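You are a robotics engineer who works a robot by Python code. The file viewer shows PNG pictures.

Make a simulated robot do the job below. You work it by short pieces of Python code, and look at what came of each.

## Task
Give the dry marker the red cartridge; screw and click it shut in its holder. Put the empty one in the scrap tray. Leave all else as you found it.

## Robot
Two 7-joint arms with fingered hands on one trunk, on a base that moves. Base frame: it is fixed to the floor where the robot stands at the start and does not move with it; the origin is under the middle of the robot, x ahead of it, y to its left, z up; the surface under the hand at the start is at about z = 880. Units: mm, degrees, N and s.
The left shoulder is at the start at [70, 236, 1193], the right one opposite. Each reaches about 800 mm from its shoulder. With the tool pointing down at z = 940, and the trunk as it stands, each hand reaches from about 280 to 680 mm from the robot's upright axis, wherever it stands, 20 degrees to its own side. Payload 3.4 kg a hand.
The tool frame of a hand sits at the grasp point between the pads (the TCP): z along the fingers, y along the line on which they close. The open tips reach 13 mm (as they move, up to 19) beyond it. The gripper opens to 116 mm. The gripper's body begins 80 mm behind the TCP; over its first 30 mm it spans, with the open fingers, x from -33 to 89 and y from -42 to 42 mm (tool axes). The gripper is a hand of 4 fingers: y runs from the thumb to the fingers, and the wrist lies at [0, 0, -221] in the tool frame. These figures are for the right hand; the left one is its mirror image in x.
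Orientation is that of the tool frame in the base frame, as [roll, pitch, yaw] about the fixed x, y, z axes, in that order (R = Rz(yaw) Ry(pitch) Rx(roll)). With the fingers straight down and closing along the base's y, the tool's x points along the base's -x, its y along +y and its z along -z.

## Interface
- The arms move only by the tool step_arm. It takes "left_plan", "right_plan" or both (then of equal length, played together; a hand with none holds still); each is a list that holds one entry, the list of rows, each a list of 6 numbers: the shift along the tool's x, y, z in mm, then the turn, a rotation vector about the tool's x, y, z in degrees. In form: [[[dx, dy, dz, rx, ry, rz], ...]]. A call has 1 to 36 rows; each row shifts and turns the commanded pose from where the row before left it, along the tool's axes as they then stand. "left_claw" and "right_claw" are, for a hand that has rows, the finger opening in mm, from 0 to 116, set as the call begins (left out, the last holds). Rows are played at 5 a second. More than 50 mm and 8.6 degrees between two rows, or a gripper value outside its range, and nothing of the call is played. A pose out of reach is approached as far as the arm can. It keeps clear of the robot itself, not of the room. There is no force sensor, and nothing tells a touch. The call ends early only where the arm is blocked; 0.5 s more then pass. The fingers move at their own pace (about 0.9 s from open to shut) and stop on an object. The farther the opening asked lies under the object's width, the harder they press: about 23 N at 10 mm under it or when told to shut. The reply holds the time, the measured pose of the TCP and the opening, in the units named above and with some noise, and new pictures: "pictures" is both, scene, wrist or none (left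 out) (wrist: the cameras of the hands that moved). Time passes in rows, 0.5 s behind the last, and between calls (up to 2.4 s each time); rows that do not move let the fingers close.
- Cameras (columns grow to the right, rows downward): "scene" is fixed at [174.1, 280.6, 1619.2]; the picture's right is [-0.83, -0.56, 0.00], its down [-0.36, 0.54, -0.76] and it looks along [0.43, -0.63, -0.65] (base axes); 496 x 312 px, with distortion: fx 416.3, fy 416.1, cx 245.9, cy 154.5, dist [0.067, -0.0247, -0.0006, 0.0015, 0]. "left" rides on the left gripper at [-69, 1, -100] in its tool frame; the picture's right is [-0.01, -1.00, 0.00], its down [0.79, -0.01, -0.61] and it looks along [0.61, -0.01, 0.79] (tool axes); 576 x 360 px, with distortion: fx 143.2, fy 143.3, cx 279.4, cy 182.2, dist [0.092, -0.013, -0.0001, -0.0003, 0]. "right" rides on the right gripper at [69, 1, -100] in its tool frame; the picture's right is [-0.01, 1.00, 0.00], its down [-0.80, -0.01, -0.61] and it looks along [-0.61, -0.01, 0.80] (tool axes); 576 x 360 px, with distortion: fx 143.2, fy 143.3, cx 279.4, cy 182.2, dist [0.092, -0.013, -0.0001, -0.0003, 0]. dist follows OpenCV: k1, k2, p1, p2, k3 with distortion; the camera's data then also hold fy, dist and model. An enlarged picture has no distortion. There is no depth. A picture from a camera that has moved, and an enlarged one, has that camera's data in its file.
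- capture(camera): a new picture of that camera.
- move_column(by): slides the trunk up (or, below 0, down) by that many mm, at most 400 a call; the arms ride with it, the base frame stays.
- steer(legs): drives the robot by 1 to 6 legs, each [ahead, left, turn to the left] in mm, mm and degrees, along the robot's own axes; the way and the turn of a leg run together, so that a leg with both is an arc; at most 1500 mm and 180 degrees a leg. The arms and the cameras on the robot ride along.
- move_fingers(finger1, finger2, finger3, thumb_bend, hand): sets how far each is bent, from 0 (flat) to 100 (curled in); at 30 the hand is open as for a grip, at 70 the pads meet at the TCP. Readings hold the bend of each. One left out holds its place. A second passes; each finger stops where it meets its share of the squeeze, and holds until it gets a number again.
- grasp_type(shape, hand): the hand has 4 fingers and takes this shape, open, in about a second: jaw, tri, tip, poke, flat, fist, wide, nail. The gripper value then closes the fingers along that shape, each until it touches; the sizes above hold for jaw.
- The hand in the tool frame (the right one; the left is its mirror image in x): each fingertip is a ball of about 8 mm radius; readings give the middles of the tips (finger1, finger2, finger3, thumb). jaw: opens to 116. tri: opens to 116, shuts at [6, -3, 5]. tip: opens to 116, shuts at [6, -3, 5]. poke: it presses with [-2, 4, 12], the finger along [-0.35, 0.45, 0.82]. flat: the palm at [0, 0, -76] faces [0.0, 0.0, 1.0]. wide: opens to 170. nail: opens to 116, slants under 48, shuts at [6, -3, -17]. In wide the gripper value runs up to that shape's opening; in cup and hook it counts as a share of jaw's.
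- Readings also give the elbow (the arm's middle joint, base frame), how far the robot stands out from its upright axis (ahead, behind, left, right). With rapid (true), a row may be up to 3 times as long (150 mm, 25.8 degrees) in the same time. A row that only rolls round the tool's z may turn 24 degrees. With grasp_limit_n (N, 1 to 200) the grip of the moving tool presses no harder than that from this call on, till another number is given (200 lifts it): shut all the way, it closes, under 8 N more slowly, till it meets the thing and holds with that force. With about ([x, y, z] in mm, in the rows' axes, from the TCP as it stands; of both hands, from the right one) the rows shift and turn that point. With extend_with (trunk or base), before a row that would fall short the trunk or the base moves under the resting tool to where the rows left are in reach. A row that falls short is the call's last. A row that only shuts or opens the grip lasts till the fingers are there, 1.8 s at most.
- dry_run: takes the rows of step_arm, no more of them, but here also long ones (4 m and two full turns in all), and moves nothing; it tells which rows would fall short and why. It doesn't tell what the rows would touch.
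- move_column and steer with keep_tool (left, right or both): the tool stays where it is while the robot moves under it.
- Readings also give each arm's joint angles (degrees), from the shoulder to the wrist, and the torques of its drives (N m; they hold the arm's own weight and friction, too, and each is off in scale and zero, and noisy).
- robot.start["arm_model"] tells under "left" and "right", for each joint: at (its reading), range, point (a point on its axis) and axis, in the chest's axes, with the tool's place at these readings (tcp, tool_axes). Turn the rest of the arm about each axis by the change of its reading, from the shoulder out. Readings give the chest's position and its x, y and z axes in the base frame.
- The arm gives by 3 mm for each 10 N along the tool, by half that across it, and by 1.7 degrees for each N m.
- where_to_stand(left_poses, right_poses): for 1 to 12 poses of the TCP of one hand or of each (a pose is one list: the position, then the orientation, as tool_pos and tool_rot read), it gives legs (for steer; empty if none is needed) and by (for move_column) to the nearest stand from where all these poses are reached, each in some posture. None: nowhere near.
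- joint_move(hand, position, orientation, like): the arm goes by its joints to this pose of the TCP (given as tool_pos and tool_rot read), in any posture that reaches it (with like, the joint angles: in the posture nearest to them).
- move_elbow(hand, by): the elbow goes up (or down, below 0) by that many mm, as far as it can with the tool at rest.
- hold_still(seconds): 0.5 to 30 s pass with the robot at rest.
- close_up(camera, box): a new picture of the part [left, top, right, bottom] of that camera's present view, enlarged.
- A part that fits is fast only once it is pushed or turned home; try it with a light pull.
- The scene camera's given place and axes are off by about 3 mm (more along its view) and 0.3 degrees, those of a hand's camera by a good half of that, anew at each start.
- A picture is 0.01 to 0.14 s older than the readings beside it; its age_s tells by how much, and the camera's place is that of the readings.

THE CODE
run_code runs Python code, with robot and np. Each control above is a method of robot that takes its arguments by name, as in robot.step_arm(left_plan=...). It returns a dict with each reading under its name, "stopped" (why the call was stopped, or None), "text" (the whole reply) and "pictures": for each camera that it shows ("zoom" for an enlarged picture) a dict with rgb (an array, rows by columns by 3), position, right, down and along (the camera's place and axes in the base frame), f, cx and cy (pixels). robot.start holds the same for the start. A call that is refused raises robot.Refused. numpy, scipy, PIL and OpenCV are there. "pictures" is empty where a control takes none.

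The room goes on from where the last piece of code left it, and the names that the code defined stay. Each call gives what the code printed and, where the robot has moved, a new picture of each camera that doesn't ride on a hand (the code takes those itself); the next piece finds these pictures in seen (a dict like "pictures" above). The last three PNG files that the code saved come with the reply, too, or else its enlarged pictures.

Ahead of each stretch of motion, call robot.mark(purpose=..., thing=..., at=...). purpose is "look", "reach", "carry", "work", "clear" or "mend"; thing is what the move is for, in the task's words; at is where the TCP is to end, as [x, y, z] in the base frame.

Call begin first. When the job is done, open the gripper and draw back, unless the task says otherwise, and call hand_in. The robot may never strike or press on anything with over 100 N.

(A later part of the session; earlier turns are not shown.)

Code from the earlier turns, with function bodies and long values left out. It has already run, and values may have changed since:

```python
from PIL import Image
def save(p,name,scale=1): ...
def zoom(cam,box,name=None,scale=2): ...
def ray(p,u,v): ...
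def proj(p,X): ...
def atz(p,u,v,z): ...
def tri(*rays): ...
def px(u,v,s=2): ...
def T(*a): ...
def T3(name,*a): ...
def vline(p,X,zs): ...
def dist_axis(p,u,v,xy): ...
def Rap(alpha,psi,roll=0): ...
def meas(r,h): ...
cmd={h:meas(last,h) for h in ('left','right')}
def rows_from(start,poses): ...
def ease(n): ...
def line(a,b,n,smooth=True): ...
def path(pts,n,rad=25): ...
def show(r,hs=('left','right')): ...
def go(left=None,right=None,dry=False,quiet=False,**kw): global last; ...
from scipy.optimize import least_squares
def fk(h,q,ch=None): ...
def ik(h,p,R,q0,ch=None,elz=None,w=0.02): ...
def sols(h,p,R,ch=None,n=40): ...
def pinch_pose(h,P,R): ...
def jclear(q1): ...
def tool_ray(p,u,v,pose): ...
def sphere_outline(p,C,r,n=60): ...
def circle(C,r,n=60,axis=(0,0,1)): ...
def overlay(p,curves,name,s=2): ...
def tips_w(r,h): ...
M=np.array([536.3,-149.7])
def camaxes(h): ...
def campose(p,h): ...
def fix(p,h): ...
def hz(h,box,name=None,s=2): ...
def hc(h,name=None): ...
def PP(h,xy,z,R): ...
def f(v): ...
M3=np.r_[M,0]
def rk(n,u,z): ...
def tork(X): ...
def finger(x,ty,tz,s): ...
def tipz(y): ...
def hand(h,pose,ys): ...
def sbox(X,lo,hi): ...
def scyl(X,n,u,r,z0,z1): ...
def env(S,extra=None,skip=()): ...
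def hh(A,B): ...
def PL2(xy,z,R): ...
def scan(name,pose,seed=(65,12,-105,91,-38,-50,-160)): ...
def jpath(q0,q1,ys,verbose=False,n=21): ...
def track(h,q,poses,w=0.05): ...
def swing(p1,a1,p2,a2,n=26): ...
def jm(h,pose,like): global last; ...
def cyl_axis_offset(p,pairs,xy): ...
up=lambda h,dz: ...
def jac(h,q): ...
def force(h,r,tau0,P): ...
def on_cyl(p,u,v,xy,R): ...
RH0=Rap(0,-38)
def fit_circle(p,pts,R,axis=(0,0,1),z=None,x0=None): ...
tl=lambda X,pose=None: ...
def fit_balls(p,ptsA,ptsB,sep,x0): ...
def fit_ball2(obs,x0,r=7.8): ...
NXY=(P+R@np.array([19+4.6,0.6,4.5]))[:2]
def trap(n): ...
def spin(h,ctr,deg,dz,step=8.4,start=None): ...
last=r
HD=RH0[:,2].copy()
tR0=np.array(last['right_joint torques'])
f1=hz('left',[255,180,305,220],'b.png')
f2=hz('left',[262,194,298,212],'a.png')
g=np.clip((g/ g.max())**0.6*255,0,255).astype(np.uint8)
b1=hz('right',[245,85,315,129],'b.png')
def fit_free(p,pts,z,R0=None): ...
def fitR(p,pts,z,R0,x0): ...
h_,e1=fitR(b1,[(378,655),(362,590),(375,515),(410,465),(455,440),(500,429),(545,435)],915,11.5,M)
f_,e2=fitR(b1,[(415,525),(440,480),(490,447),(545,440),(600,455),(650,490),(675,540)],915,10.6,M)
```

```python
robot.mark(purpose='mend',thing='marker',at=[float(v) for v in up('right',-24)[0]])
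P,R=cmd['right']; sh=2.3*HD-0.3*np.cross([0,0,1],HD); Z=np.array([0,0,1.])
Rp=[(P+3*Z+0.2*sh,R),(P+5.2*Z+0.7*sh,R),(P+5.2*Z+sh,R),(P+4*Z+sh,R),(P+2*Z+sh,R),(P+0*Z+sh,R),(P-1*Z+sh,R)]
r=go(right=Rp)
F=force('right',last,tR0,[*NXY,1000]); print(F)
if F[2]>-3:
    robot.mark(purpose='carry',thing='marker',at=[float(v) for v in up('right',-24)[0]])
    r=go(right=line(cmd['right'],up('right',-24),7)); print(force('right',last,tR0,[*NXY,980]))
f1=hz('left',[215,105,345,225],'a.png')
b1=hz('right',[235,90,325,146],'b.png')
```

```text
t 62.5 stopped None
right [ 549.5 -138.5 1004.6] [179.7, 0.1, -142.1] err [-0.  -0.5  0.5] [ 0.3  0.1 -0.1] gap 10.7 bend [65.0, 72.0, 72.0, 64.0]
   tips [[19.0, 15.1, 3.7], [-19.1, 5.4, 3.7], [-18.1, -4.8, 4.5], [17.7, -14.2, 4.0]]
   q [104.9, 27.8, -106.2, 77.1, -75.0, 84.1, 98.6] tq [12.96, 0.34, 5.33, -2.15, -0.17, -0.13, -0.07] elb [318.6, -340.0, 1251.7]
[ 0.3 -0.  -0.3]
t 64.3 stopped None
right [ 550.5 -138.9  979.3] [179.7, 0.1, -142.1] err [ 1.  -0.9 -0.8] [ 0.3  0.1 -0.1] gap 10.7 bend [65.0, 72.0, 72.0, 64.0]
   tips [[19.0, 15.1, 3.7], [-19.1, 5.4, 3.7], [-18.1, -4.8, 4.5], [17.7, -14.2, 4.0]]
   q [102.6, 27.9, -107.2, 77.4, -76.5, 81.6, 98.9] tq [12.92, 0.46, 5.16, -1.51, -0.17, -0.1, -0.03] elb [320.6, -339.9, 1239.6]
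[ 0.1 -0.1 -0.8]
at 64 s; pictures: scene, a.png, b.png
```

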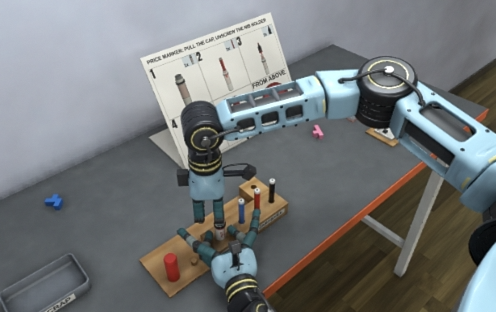

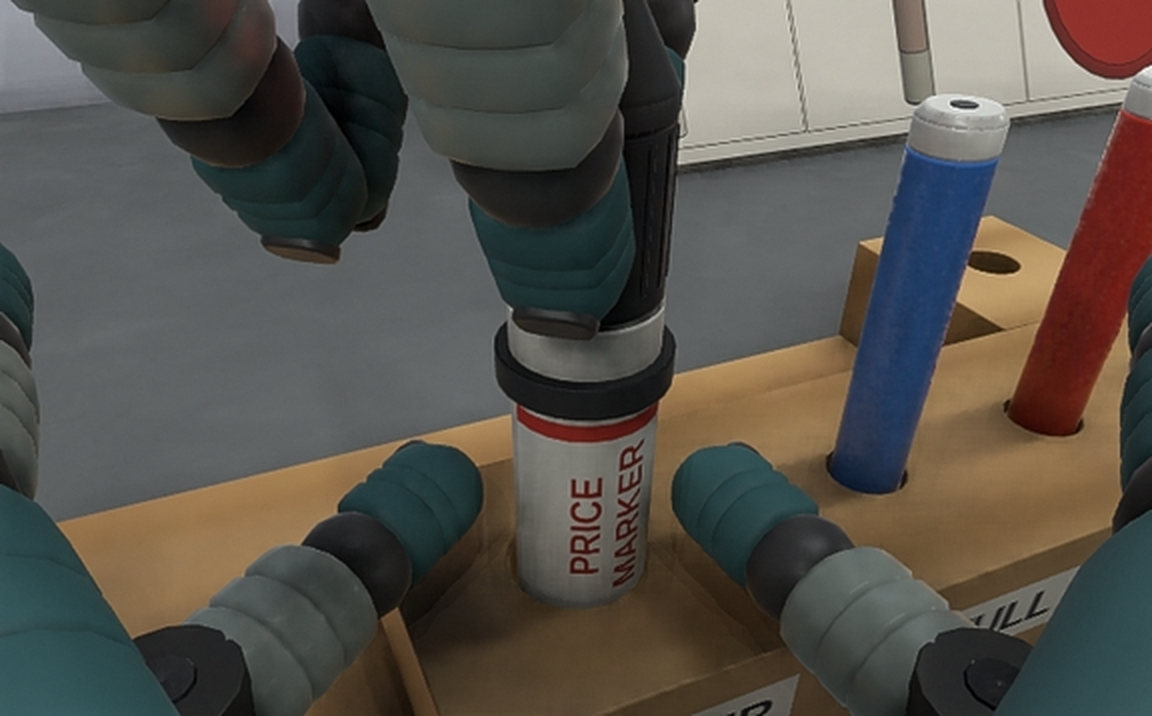

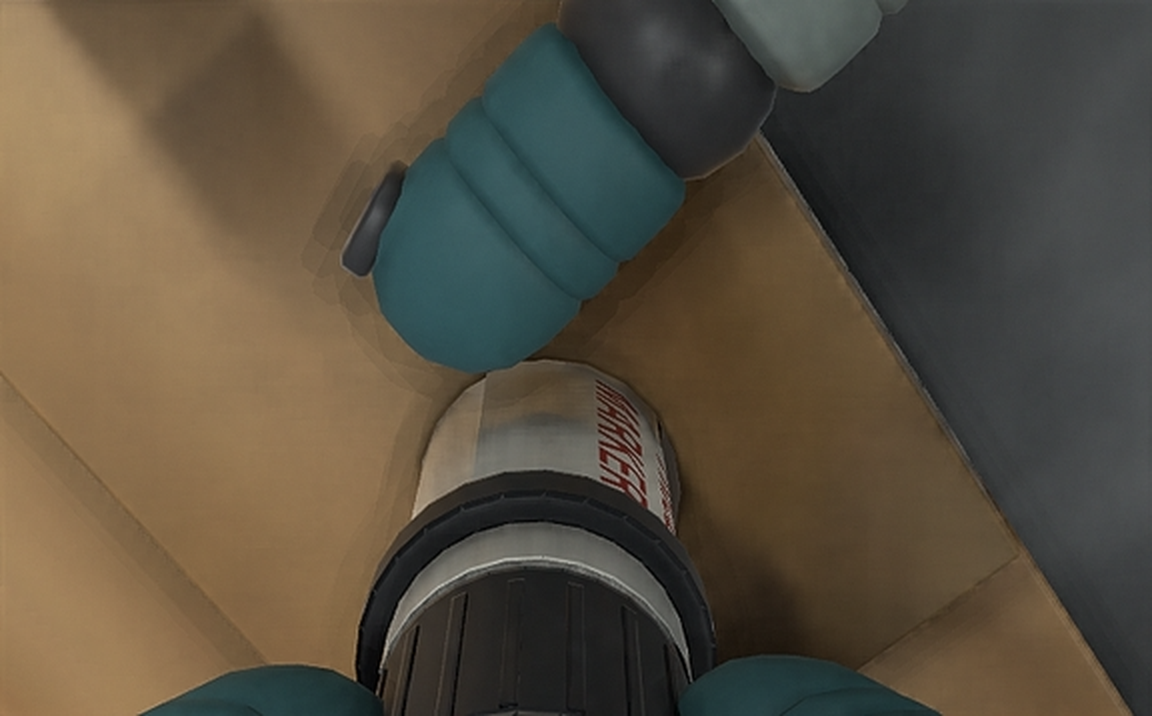

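```python
LT=np.cross([0,0,1],HD)
def ball_at(p,pts,z,x0,r=7.8):
    def f(c):
        C=np.r_[c,z]; return [np.linalg.norm(np.cross(C-o,d))-r for o,d in [ray(p,*px(u,v)) for u,v in pts]]
    s=least_squares(f,x0); return np.r_[s.x,z],np.abs(s.fun).max().round(2)
tp_,e=ball_at(b1,[(385,215),(373,270),(390,325),(430,360),(485,373),(535,352)],929.3,M-20*LT[:2])
h2,e2=fitR(b1,[(419,465),(440,415),(485,374),(545,358),(610,372),(660,415),(681,480)],915,11.5,M)
print(tp_,e,h2,e2,'tip along',(tp_[:2]-h2)@HD[:2],'left',(tp_[:2]-h2)@LT[:2])
print(b1['tool'][0],f1['tool'][0])
cyl_axis_offset(f1,[((513,480),(654,480)),((495,350),(676,350))],M)
print('ring',on_cyl(f1,586,390,h2,12.9),on_cyl(f1,586,419,h2,12.9))
```

```text
[ 522.  -166.5  929.3] 0.26 [ 535.8 -148.9] 0.39 tip along -0.050483166321208466 left -22.374717907186337
[ 550.5 -139.2  981.8] [ 531.8 -146.2  947.4]
  lateral -1.12 dia 21.86 z 931.2 932.0
  lateral -1.02 dia 25.1 z 954.5 955.2
ring [ 524.9 -142.   956.2] [ 524.9 -142.1  951.8]
at 64 s; pictures: none, as the robot has not moved
```

```python
robot.mark(purpose='work',thing='nib holder',at=[float(v) for v in cmd['right'][0]])
r=robot.move_fingers(hand='left',finger2=74,finger3=74); last=r; show(r,['left'])
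P,R=cmd['right']; CTR=(P+R@np.array([18.7,0.2,4.5]))[:2]; print(CTR,P)
Rp=spin('right',CTR,262,2.4)
HL=hand('left',cmd['left'],[77,15,15,77])
print([hh(hand('right',ps,[15,6,6,15]),HL) for ps in Rp[::2]]); print([min(env(hand('right',ps,[15,6,6,15]),{'cap':(1,120,13,880,950)}).items(),key=lambda x:x[1]) for ps in Rp[::3]])
d=go(right=Rp,dry=True)
```

```text
t 65.1 stopped None
left [ 532.1 -145.8  947. ] [159.7, 89.9, 121.6] err [ 1.1 -0.2 -1.5] [ 0.1  0.1 -0.1] gap 141.1 bend [17.0, 65.0, 64.0, 15.0]
   tips [[-18.6, 77.8, -0.9], [18.9, 16.3, 4.1], [18.3, -16.5, 4.7], [-18.8, -77.6, -0.9]]
   q [77.0, 7.1, -121.4, 90.7, -36.8, -60.0, -142.5] tq [9.92, -0.41, 4.37, -0.52, -0.65, -0.49, 0.06] elb [334.7, 245.0, 1118.9]
[ 534.7 -149.4] [ 549.5 -138.   980.1]
[19.5, 18.2, 17.9, 17.8, 17.9, 19.3, 22.7, 19.4, 17.3, 17.2, 17.0, 16.9, 18.6, 21.8, 26.3, 31.1, 31.0]
[('blue', 34.7), ('blue', 44.2), ('blue', 43.1), ('blue', 33.6), ('blue', 23.6), ('blue', 19.0), ('blue', 22.7), ('blue', 10.6), ('blue', 5.9), ('blue', 7.4), ('blue', 6.8)]
right_plan 33 max step 2.7 8.2
every row is in reach
right fingertips at the last pose, as now bent (base frame): [[548.0, -143.0, 980.0], [558.0, -180.0, 980.0], [550.0, -185.0, 980.0], [524.0, -158.0, 980.0]]
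at 65 s; pictures: scene
```

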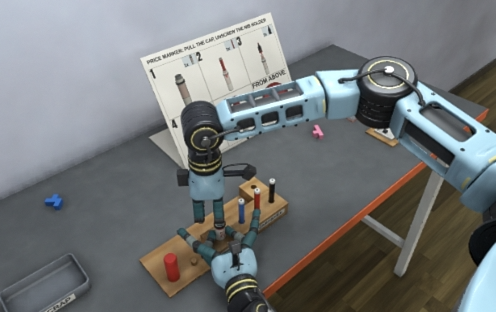

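```python
r=go(right=Rp); show(r,['left'])
print(force('right',last,tR0,[*CTR,978]))
a=hz('left',[230,120,330,220],'a.png')
b=hz('right',[225,105,335,174],'b.png')
zs=zoom('scene',[180,175,265,260],'c.png')
```

```text
t 72.7 stopped None
right [ 545.1 -166.9  983.1] [-180.0, -0.1, 120.2] err [ 1.2 -1.2  0.6] [0.1 0.1 0.2] gap 10.9 bend [66.0, 72.0, 72.0, 64.0]
   tips [[18.9, 14.1, 3.6], [-19.1, 5.4, 3.7], [-18.1, -4.8, 4.5], [18.0, -15.4, 3.4]]
   q [96.8, 34.2, -97.3, 81.2, -83.9, 87.4, -163.7] tq [13.87, 0.05, 6.03, -0.98, -0.05, 0.02, -0.05] elb [312.9, -367.3, 1216.0]
t 72.7 stopped None
left [ 532.1 -145.9  947.2] [151.6, 90.0, 113.8] err [ 1.1 -0.3 -1.3] [0.  0.  0.2] gap 141.1 bend [17.0, 65.0, 64.0, 15.0]
   tips [[-18.6, 77.8, -0.9], [18.3, 15.2, 4.1], [18.8, -17.4, 4.6], [-18.8, -77.6, -0.9]]
   q [77.4, 7.2, -121.3, 91.1, -36.5, -60.0, -142.8] tq [9.5, 0.03, 4.02, -0.62, -0.37, -0.32, 0.08] elb [332.8, 247.8, 1113.7]
[-0.6  0.1  1.9]
at 73 s; pictures: scene, a.png, b.png, c.png
```

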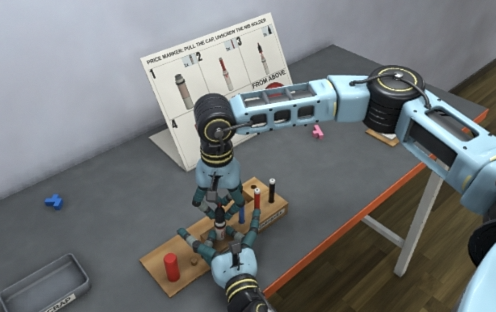

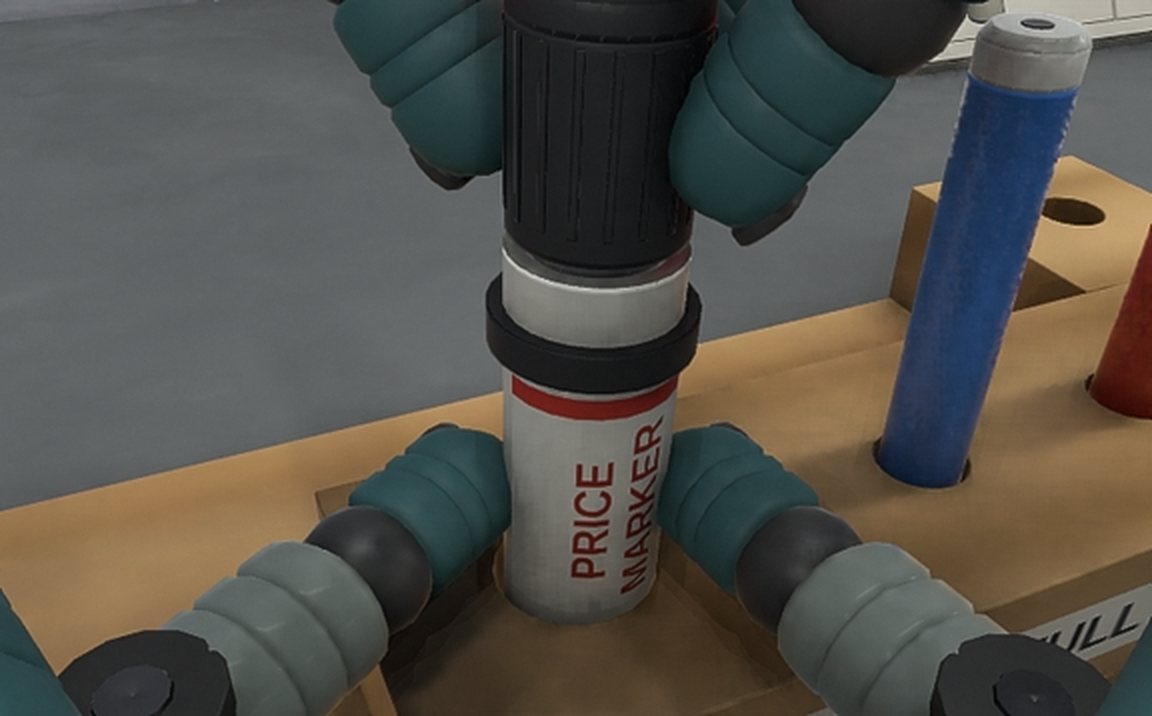

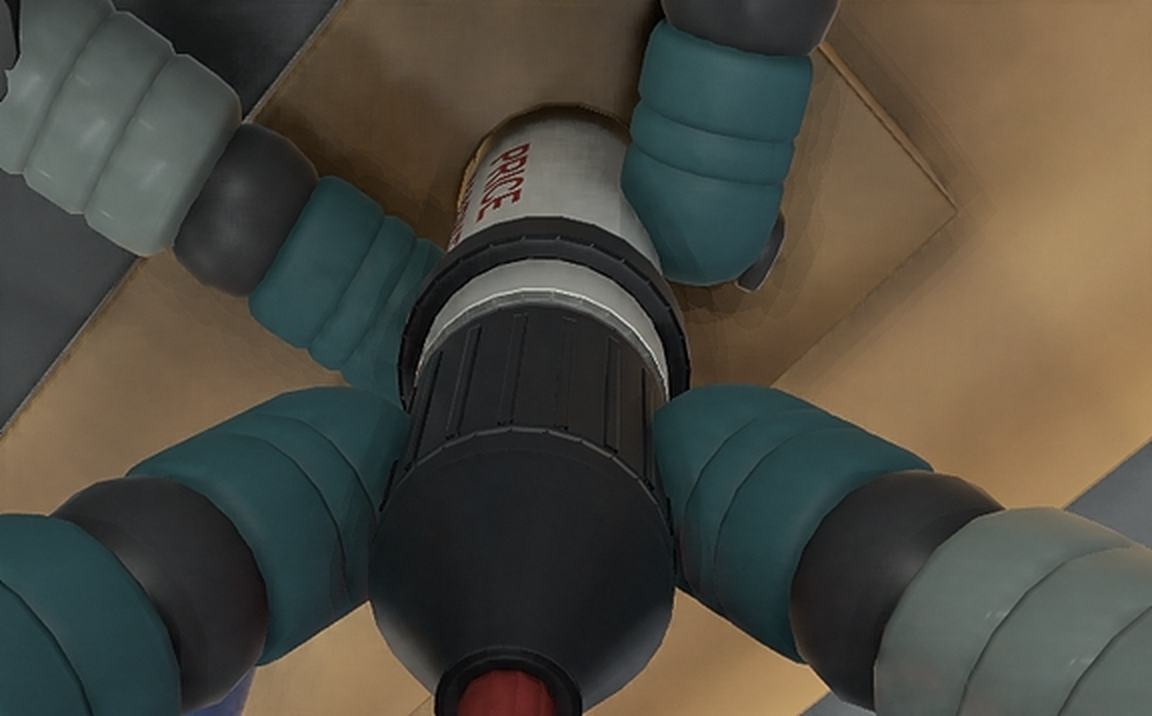

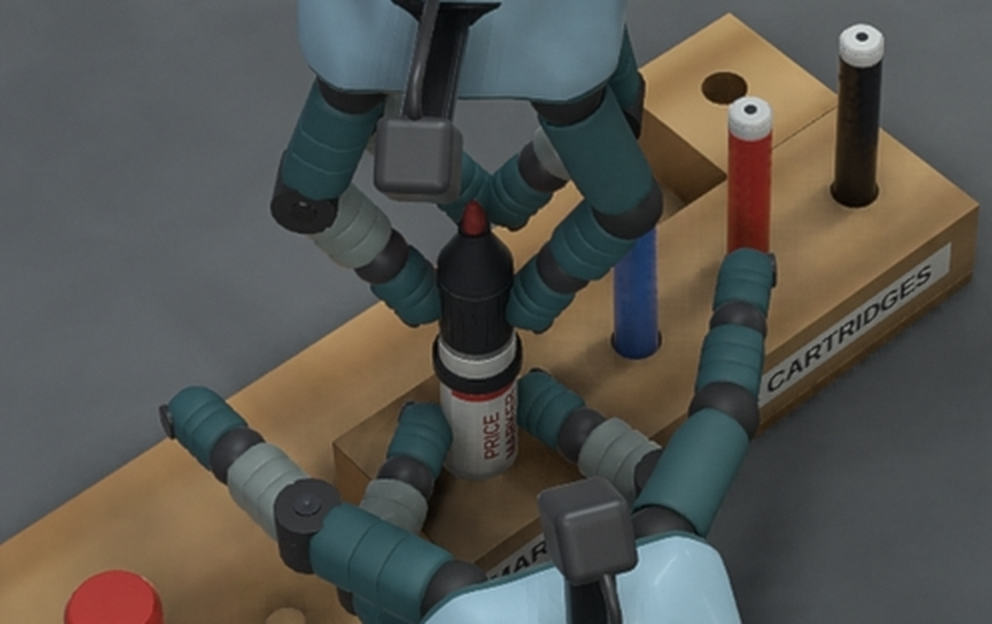

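```python
def goabout(h,ctr,deg,dz,step,**kw):
    """roll about the upright line through ctr, as rows with 'about'"""
    global last
    P,R=cmd[h]; ab=R.T@(np.array([ctr[0],ctr[1],P[2]])-P)
    n=int(np.ceil(abs(deg)/step))+1; w=np.diff(np.r_[0,trap(n)])
    rows=[[0,0,float(-dz*k),0,0,float(-deg*k)] for k in w]
    r=robot.step_arm(**{h+'_plan':[rows]},about=[float(v) for v in ab],**kw); last=r
    cmd[h]=spin(h,ctr,deg,dz)[-1]
    if r['stopped']: print('STOPPED',r['text'])
    show(r,[h]); return r
robot.mark(purpose='work',thing='nib holder',at=[float(v) for v in spin('right',CTR,-330,0)[-1][0]])
r=robot.move_fingers(hand='right',finger1=57,thumb_bend=57); last=r; show(r)
a=hz('left',[230,120,330,220],'a.png')
```

```text
t 73.7 stopped None
left [ 532.2 -145.8  946.9] [156.3, 89.9, 118.5] err [ 1.2 -0.2 -1.6] [0.1 0.  0.2] gap 141.1 bend [17.0, 65.0, 64.0, 15.0]
   tips [[-18.6, 77.8, -0.9], [18.3, 15.2, 4.1], [18.8, -15.9, 4.9], [-18.8, -77.6, -0.9]]
   q [77.3, 7.2, -121.3, 91.1, -36.5, -60.0, -142.7] tq [10.04, -1.22, 4.28, -0.22, -0.74, -0.47, 0.07] elb [332.8, 247.8, 1113.7]
right [ 544.7 -166.8  984.5] [-179.9, -0.2, 120.2] err [ 0.8 -1.1  2. ] [0.1 0.2 0.2] gap 42.0 bend [56.0, 72.0, 72.0, 56.0]
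   tips [[18.9, 28.0, 3.8], [-19.1, 5.4, 3.7], [-18.1, -4.8, 4.5], [17.7, -29.6, 5.3]]
   q [96.9, 34.1, -97.2, 80.9, -83.8, 87.6, -163.9] tq [12.8, -0.2, 5.56, -1.0, -0.09, -0.13, -0.03] elb [310.9, -365.5, 1216.9]
at 74 s; pictures: scene, a.png
```

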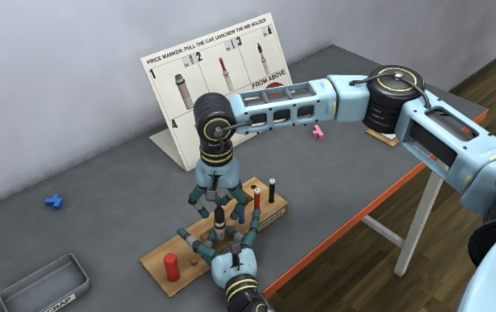

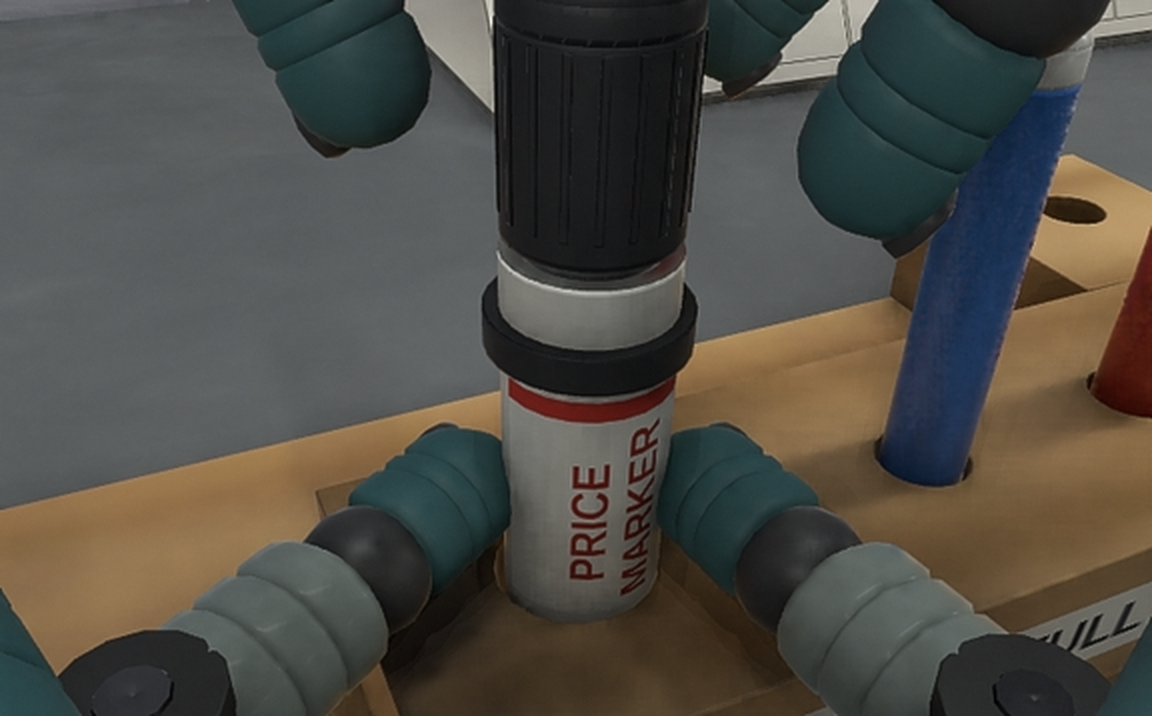

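```python
try:
    r=goabout('right',CTR,-330,-0.7,15)
except robot.Refused as e:
    print('refused',e)
a=hz('left',[230,120,330,220],'a.png')
b=hz('right',[225,115,335,184],'b.png')
```

```text
refused row 2 steps farther than a row can; nothing moved
at 74 s; pictures: scene, a.png, b.png
```

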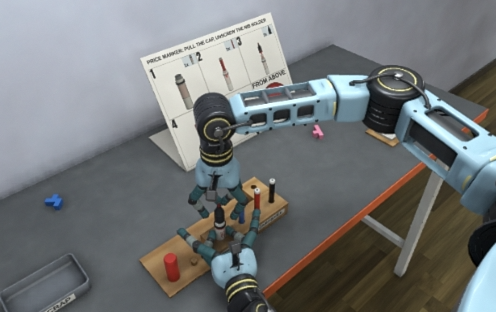

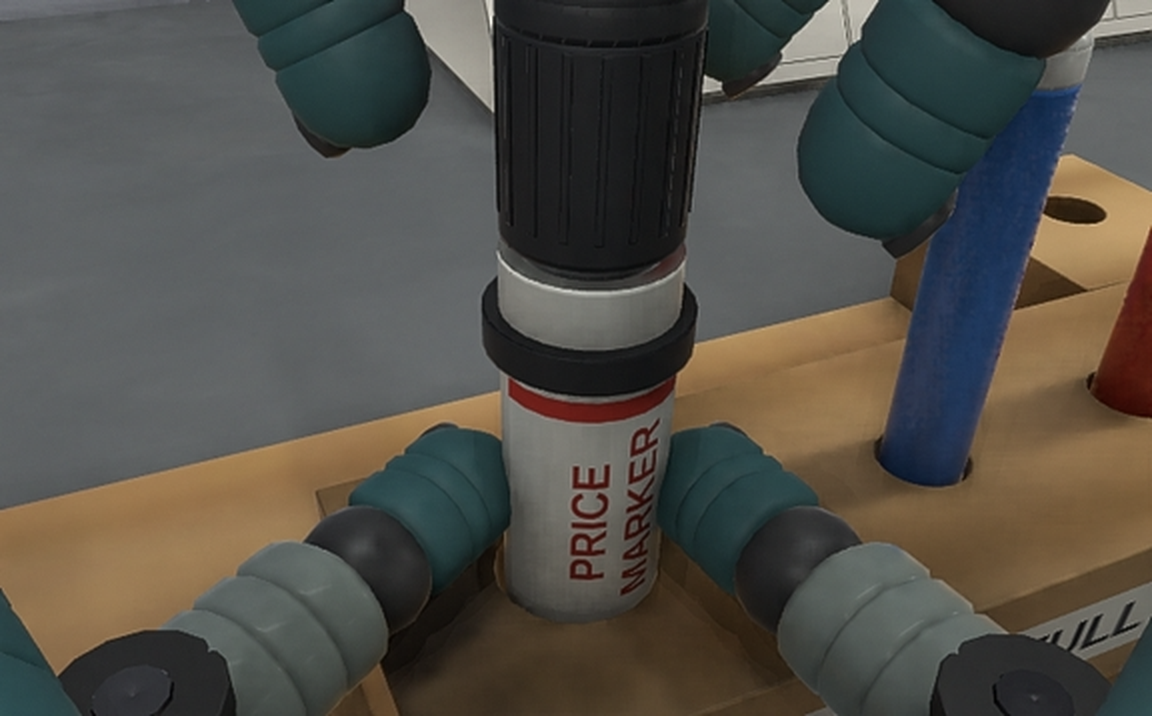

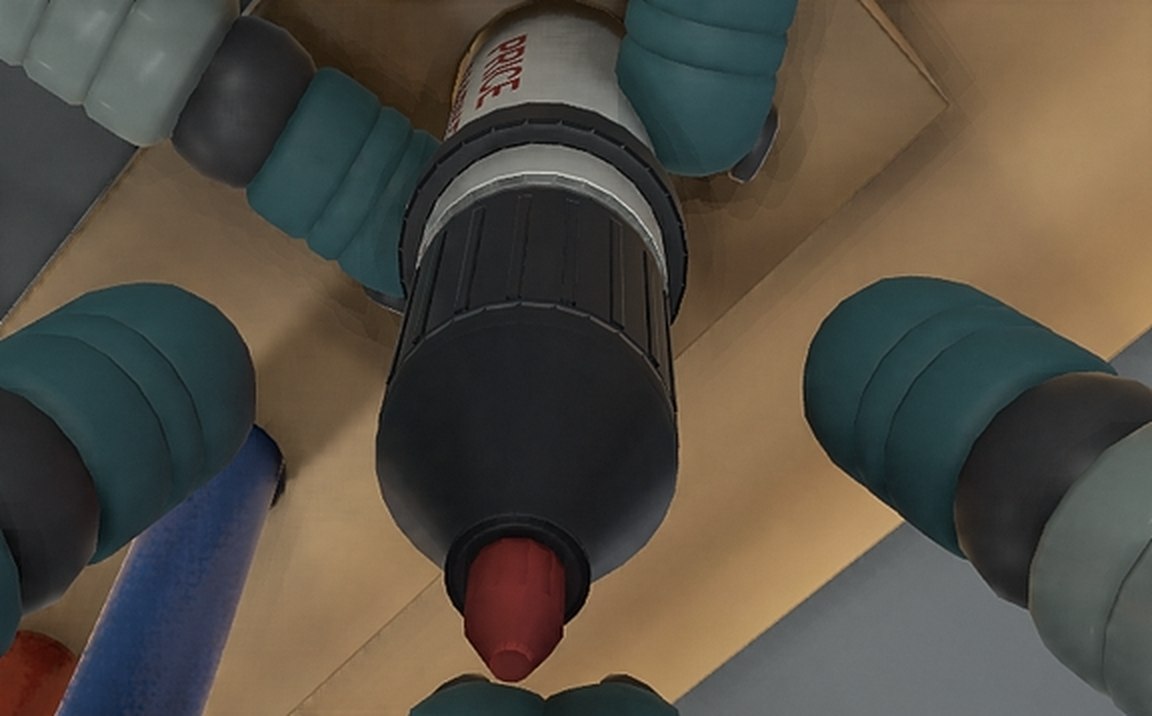

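```python
Rp=spin('right',CTR,-330,-0.7,step=12)
r=go(right=Rp,rapid=True)
a=hz('left',[230,120,330,220],'a.png')
b=hz('right',[225,115,335,184],'b.png')
```

```text
t 80.1 stopped None
right [ 553.1 -160.7  983.9] [179.9, -0.2, 150.1] err [ 2.3 -1.8  2.1] [0.2 0.1 0.1] gap 42.0 bend [56.0, 72.0, 72.0, 56.0]
   tips [[18.9, 28.0, 3.8], [-19.1, 5.4, 3.7], [-18.1, -4.8, 4.5], [17.7, -29.6, 5.3]]
   q [106.1, 29.8, -111.7, 78.0, -73.2, 79.9, 164.0] tq [13.43, 0.14, 5.16, -2.03, -0.08, -0.12, -0.01] elb [313.4, -348.3, 1250.2]
at 80 s; pictures: scene, a.png, b.png
```

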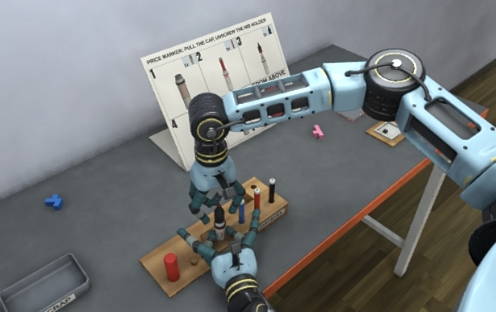

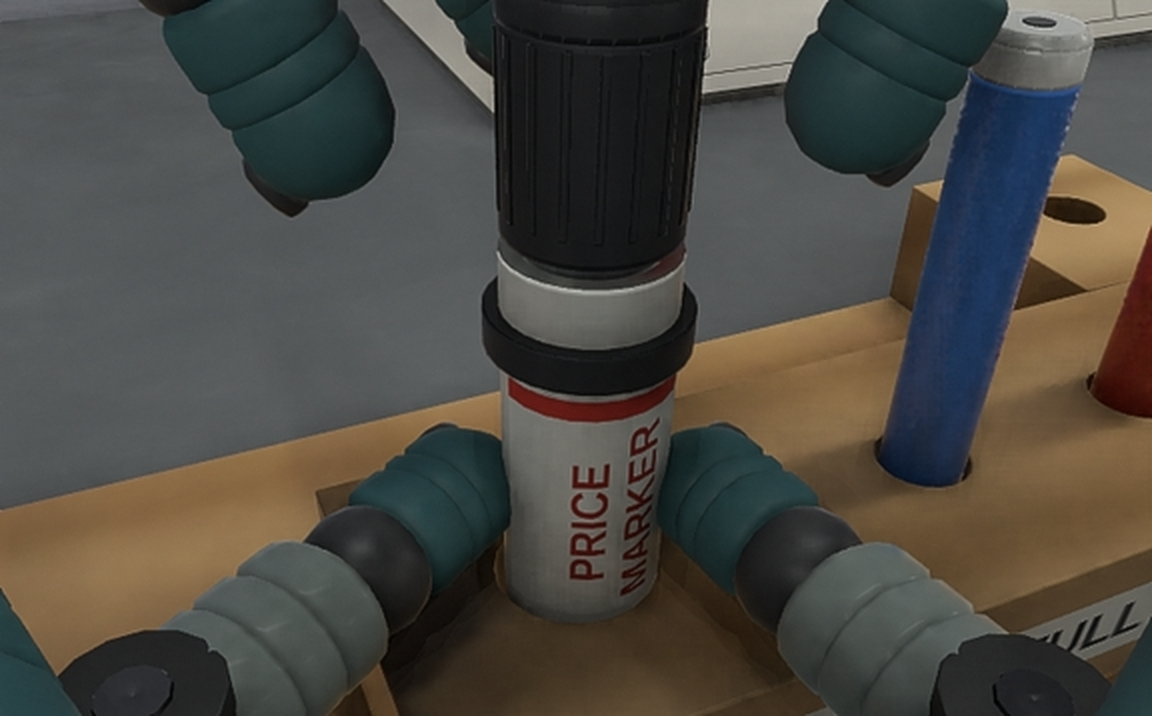

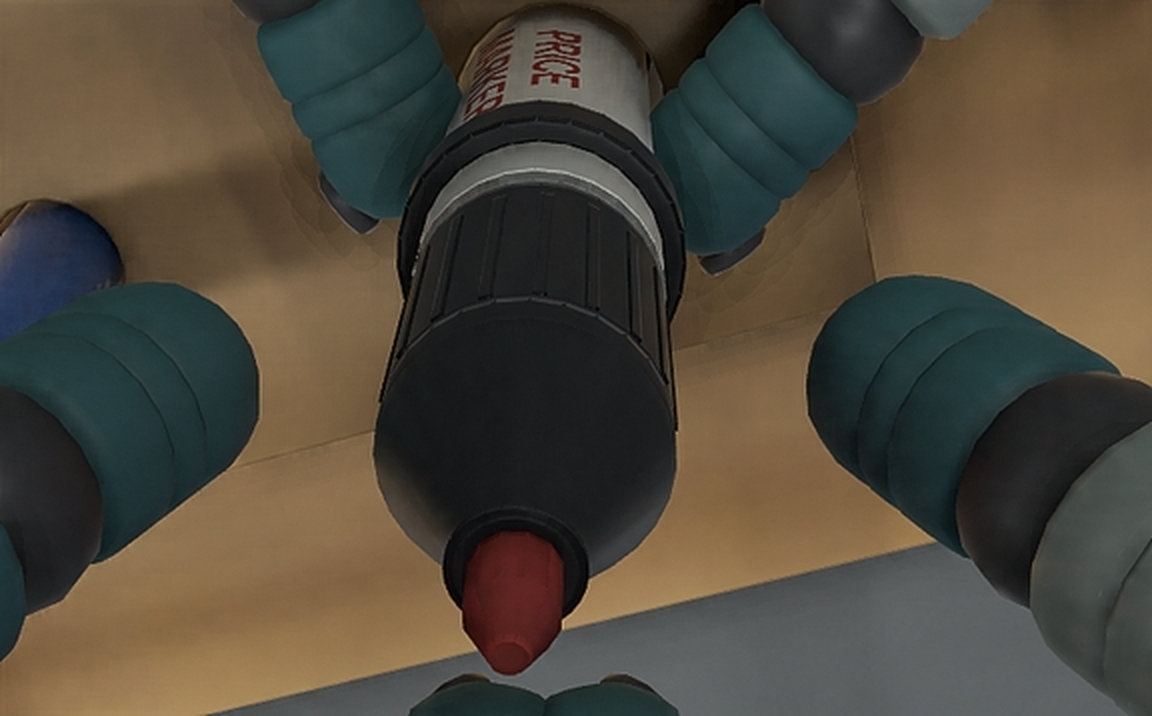

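```python
X,e=T((a,604,46),(b,532,297)); print('groove front',tl(X),e)
X2,e=T((a,590,350),(b,548,117)); print('ring top front',tl(X2),e)
c2,e=fit_circle(b,[(374,450),(381,400),(677,450),(670,500),(632,552),(398,522)],10.75,x0=[535,-149,992]); print('cone foot',c2,e,tl(c2))
```

```text
groove front [28.6 -0.1 -1.8] [0.25, 0.25]
ring top front [32.   0.9 28.1] [0.08, 0.08]
cone foot [ 535.5 -149.8  993.9] 0.13 [19.2 -0.4 -8.1]
at 80 s; pictures: none, as the robot has not moved
```

```python
def sh_tool(h,v): P,R=cmd[h]; return (P+R@np.array(v,float),R)
Rp=line(cmd['right'],sh_tool('right',[0.2,-0.4,1.7]),2); 
r=go(right=Rp+[Rp[-1]]*5,right_claw=0)
P,R=cmd['right']; CTR=(P+R@np.array([18.9,0.0,4.5]))[:2]; print(CTR)
tR0=np.array([13.3,0.1,5.2,-2.05,-0.1,-0.1,-0.03])
r=go(right=spin('right',CTR,230,2.4))
a=hz('left',[230,120,330,220],'a.png')
b=hz('right',[225,115,335,184],'b.png')
show(r,['left'])
```

```text
t 81.9 stopped None
right [ 552.4 -160.   982. ] [179.9, -0.1, 150.2] err [ 2.  -0.9  1.9] [0.1 0.  0.2] gap 8.0 bend [64.0, 71.0, 71.0, 66.0]
   tips [[19.4, 17.2, 3.6], [-19.2, 5.2, 5.1], [-18.9, -5.1, 5.3], [18.6, -12.2, 4.2]]
   q [105.9, 29.9, -111.8, 78.2, -73.4, 79.6, 163.9] tq [13.94, -0.03, 5.73, -1.91, -0.04, -0.21, -0.03] elb [312.3, -352.2, 1248.4]
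[ 534.  -149.7]
t 88.3 stopped None
right [ 516.1 -157.4  984.4] [-179.9, 0.2, 19.9] err [-0.2 -1.3  1.9] [ 0.   0.2 -0.1] gap 8.1 bend [64.0, 71.0, 71.0, 66.0]
   tips [[19.4, 17.2, 3.6], [-19.2, 5.2, 5.1], [-18.9, -5.1, 5.3], [18.6, -12.2, 4.2]]
   q [99.7, 36.5, -100.7, 89.4, -82.1, 85.4, -58.0] tq [13.7, 0.67, 6.82, -1.82, -0.25, 0.11, -0.03] elb [304.8, -376.6, 1228.7]
t 88.3 stopped None
left [ 531.9 -145.5  949.2] [127.1, 90.0, 89.4] err [0.9 0.1 0.7] [ 0.  -0.   0.3] gap 141.1 bend [17.0, 65.0, 64.0, 15.0]
   tips [[-18.6, 77.8, -0.9], [18.3, 15.2, 4.1], [19.3, -17.0, 4.7], [-18.8, -77.6, -0.9]]
   q [76.9, 7.0, -121.4, 90.5, -37.0, -60.0, -142.4] tq [8.34, 0.17, 2.86, -0.47, 0.06, -0.11, 0.05] elb [334.6, 245.6, 1117.9]
at 88 s; pictures: scene, a.png, b.png
```

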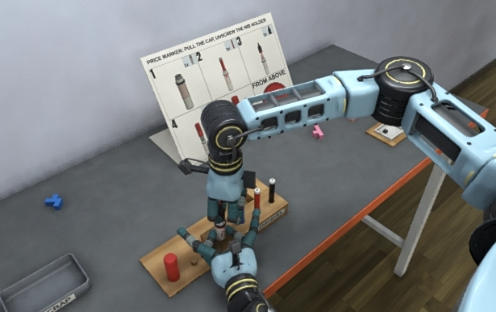

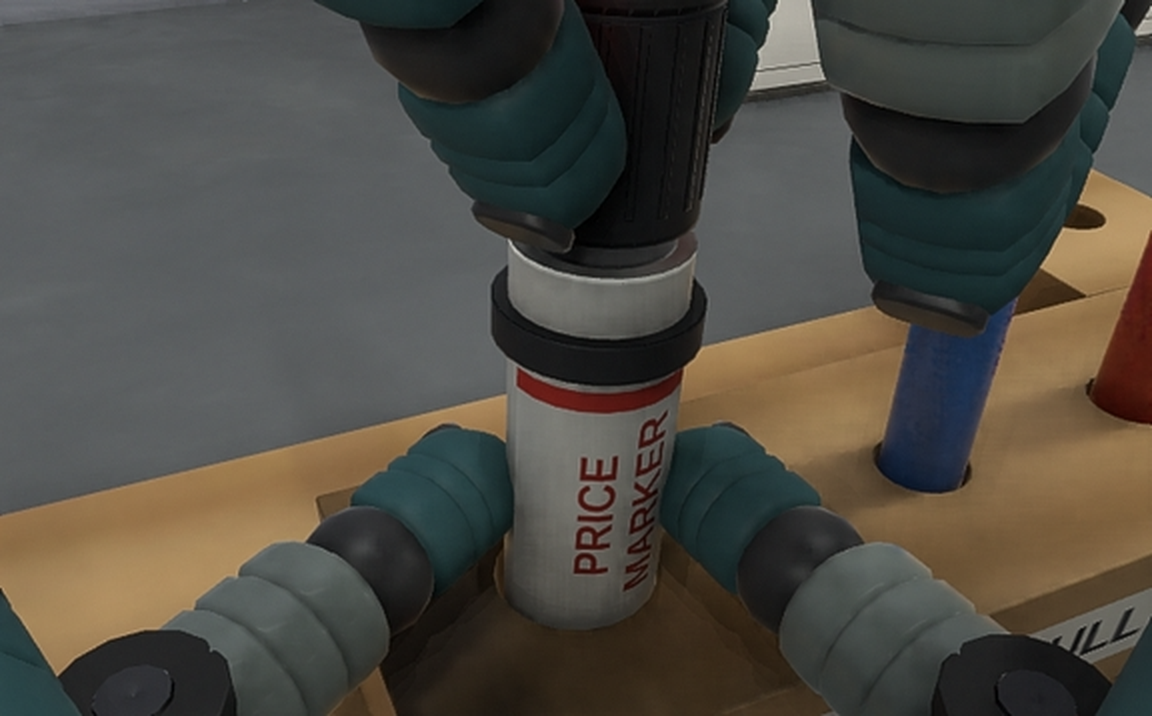

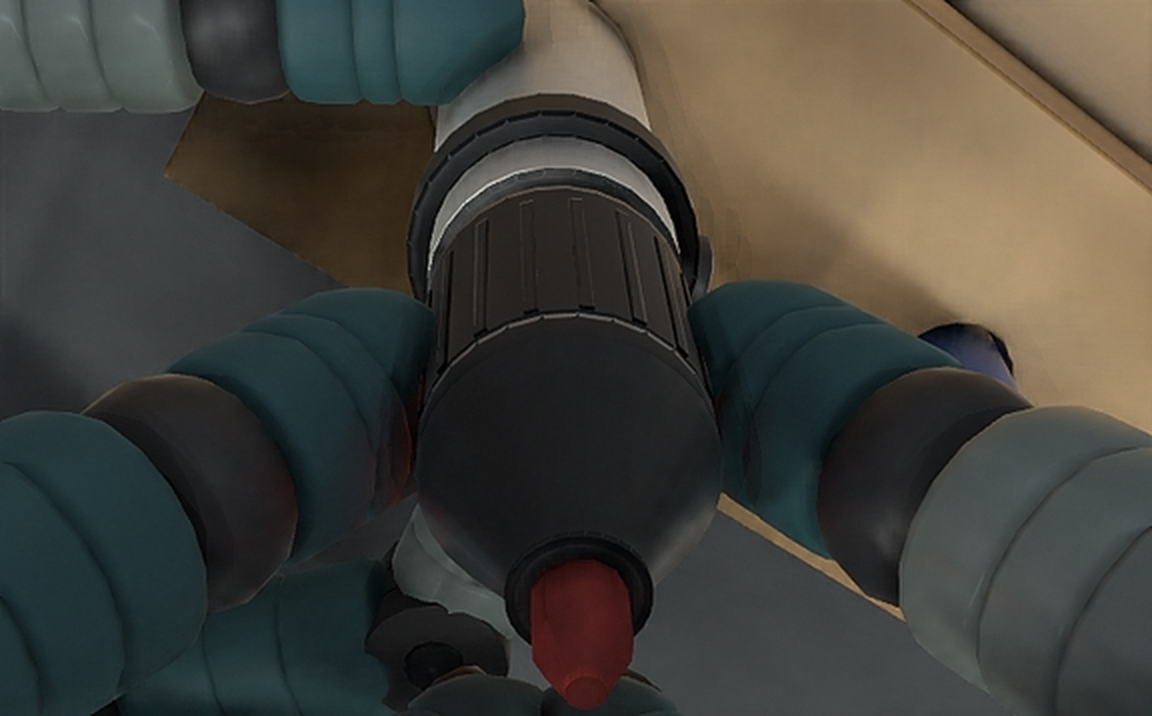

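```python
def spin2(h,ctr,tp,deg,dz,step=8.4,blend=3):
    """turn about the upright line ctr, bringing the tool point tp=(x,y) onto that line over the first rows"""
    P,R=cmd[h]; off=np.r_[ctr,0]-(P+R@np.array([tp[0],tp[1],0])); off[2]=0
    out=spin(h,ctr,deg,dz,step,start=(P+off,R)); res=[]
    for i,(p,Q) in enumerate(out):
        k=max(0,1-(i+1)/blend); res.append((p-k*(Q@R.T@off),Q))
    return res
r=go(right=spin2('right',CTR,(18.9,2.3),106,0.5)); show(r,['left'])
tL0=np.array([10.0,-0.5,4.3,-0.35,-0.72,-0.48,0.06])
print('left',force('left',last,tL0,[*CTR,930]))
a=hz('left',[230,120,330,220],'a.png')
b=hz('right',[225,115,335,184],'b.png')
```

```text
t 92.5 stopped None
right [ 543.8 -167.8  985.2] [-179.9, -0.1, 125.6] err [ 0.5 -1.5  2.2] [ 0.   0.1 -0.4] gap 7.8 bend [65.0, 71.0, 71.0, 66.0]
   tips [[18.9, 16.3, 3.4], [-19.2, 5.2, 5.1], [-18.9, -5.1, 5.3], [18.0, -12.8, 3.8]]
   q [95.9, 34.3, -96.5, 81.2, -84.7, 87.6, -169.2] tq [13.31, 0.59, 6.05, -1.06, -0.04, 0.04, -0.11] elb [313.3, -364.6, 1217.7]
t 92.5 stopped None
left [ 531.2 -144.7  947.6] [151.6, 89.9, 113.8] err [ 0.2  0.9 -0.9] [0.1 0.  0.2] gap 141.1 bend [17.0, 65.0, 64.0, 15.0]
   tips [[-18.6, 77.8, -0.9], [18.3, 15.2, 4.1], [19.3, -17.0, 4.7], [-18.8, -77.6, -0.9]]
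   q [76.7, 6.9, -121.6, 90.3, -37.2, -60.0, -142.2] tq [8.76, -0.34, 3.64, -0.47, -0.31, -0.23, 0.07] elb [334.2, 242.5, 1119.1]
left [ 0.7 -0.3 -2.3]
at 93 s; pictures: scene, a.png, b.png
```

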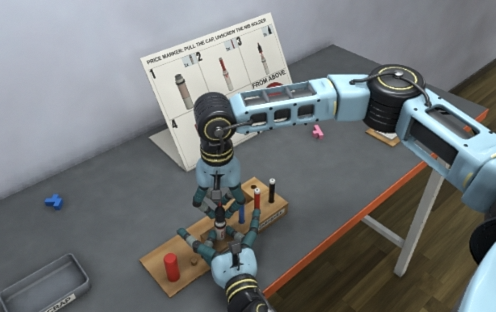

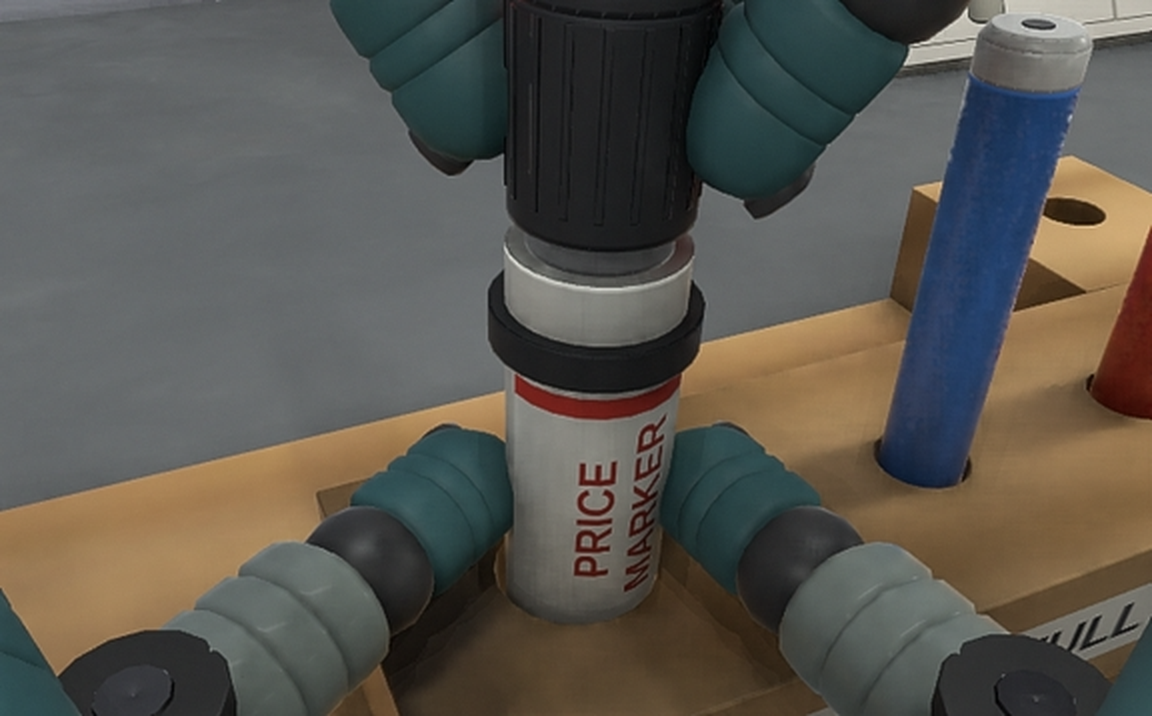

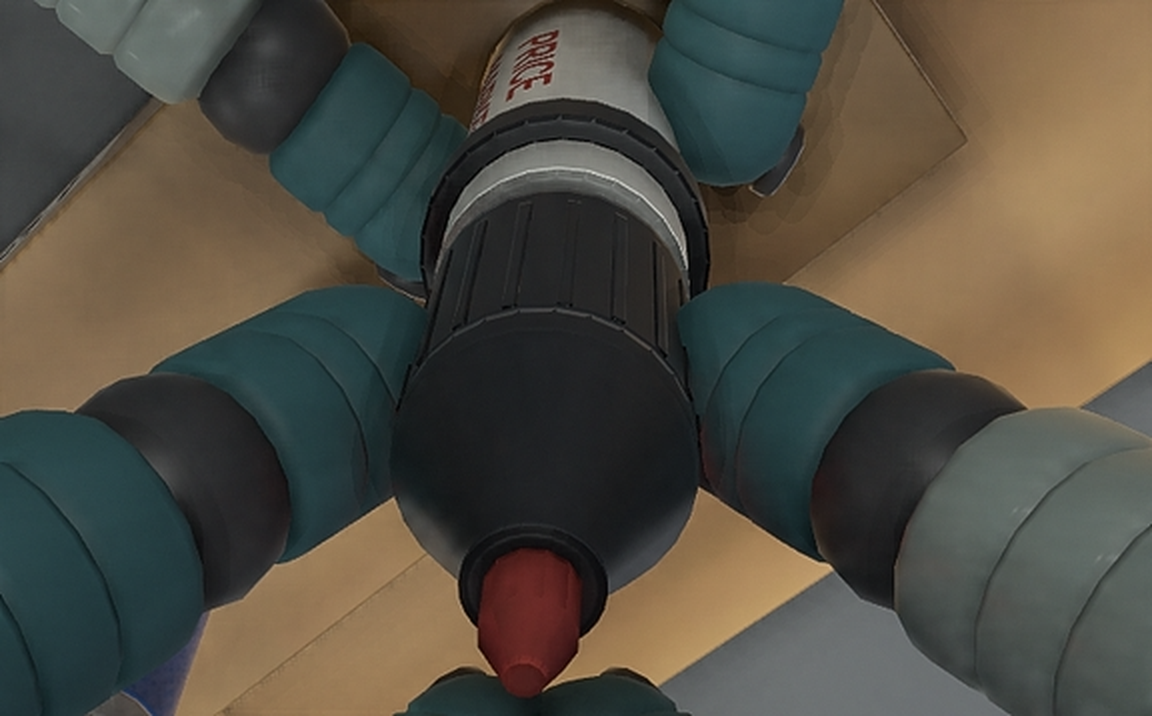

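```python
r=robot.move_fingers(hand='right',finger1=58,thumb_bend=58); last=r; show(r,['right'])
a0=hz('left',[230,120,330,220],'a.png')
r=go(right=spin2('right',CTR,(18.9,0.0),-150,-0.8,step=12),rapid=True)
b=hz('right',[225,115,335,184],'b.png')
a=hz('left',[230,120,330,220],'c.png')
```

```text
t 93.8 stopped None
right [ 543.5 -168.6  985.2] [-179.9, -0.2, 125.7] err [ 0.2 -2.3  2.2] [ 0.1  0.2 -0.3] gap 39.0 bend [57.0, 71.0, 71.0, 57.0]
   tips [[18.8, 26.7, 4.0], [-19.2, 5.2, 5.1], [-18.9, -5.1, 5.3], [18.0, -27.1, 4.7]]
   q [95.9, 34.4, -96.6, 81.1, -84.7, 87.6, -169.4] tq [13.01, -0.08, 5.48, -0.97, -0.08, -0.13, -0.04] elb [313.3, -364.6, 1217.7]
t 97.1 stopped None
right [ 518.5 -143.   982.2] [180.0, 0.0, -24.3] err [ 1.7 -1.   0. ] [-0.  -0.  -0.3] gap 39.2 bend [57.0, 71.0, 71.0, 58.0]
   tips [[18.8, 26.7, 4.0], [-19.2, 5.2, 5.1], [-18.9, -5.1, 5.3], [18.0, -27.1, 4.7]]
   q [101.4, 33.9, -103.0, 88.6, -80.6, 83.8, -12.6] tq [12.8, -0.68, 5.58, -1.39, -0.19, -0.12, 0.0] elb [310.0, -366.1, 1232.8]
at 97 s; pictures: scene, a.png, b.png, c.png
```

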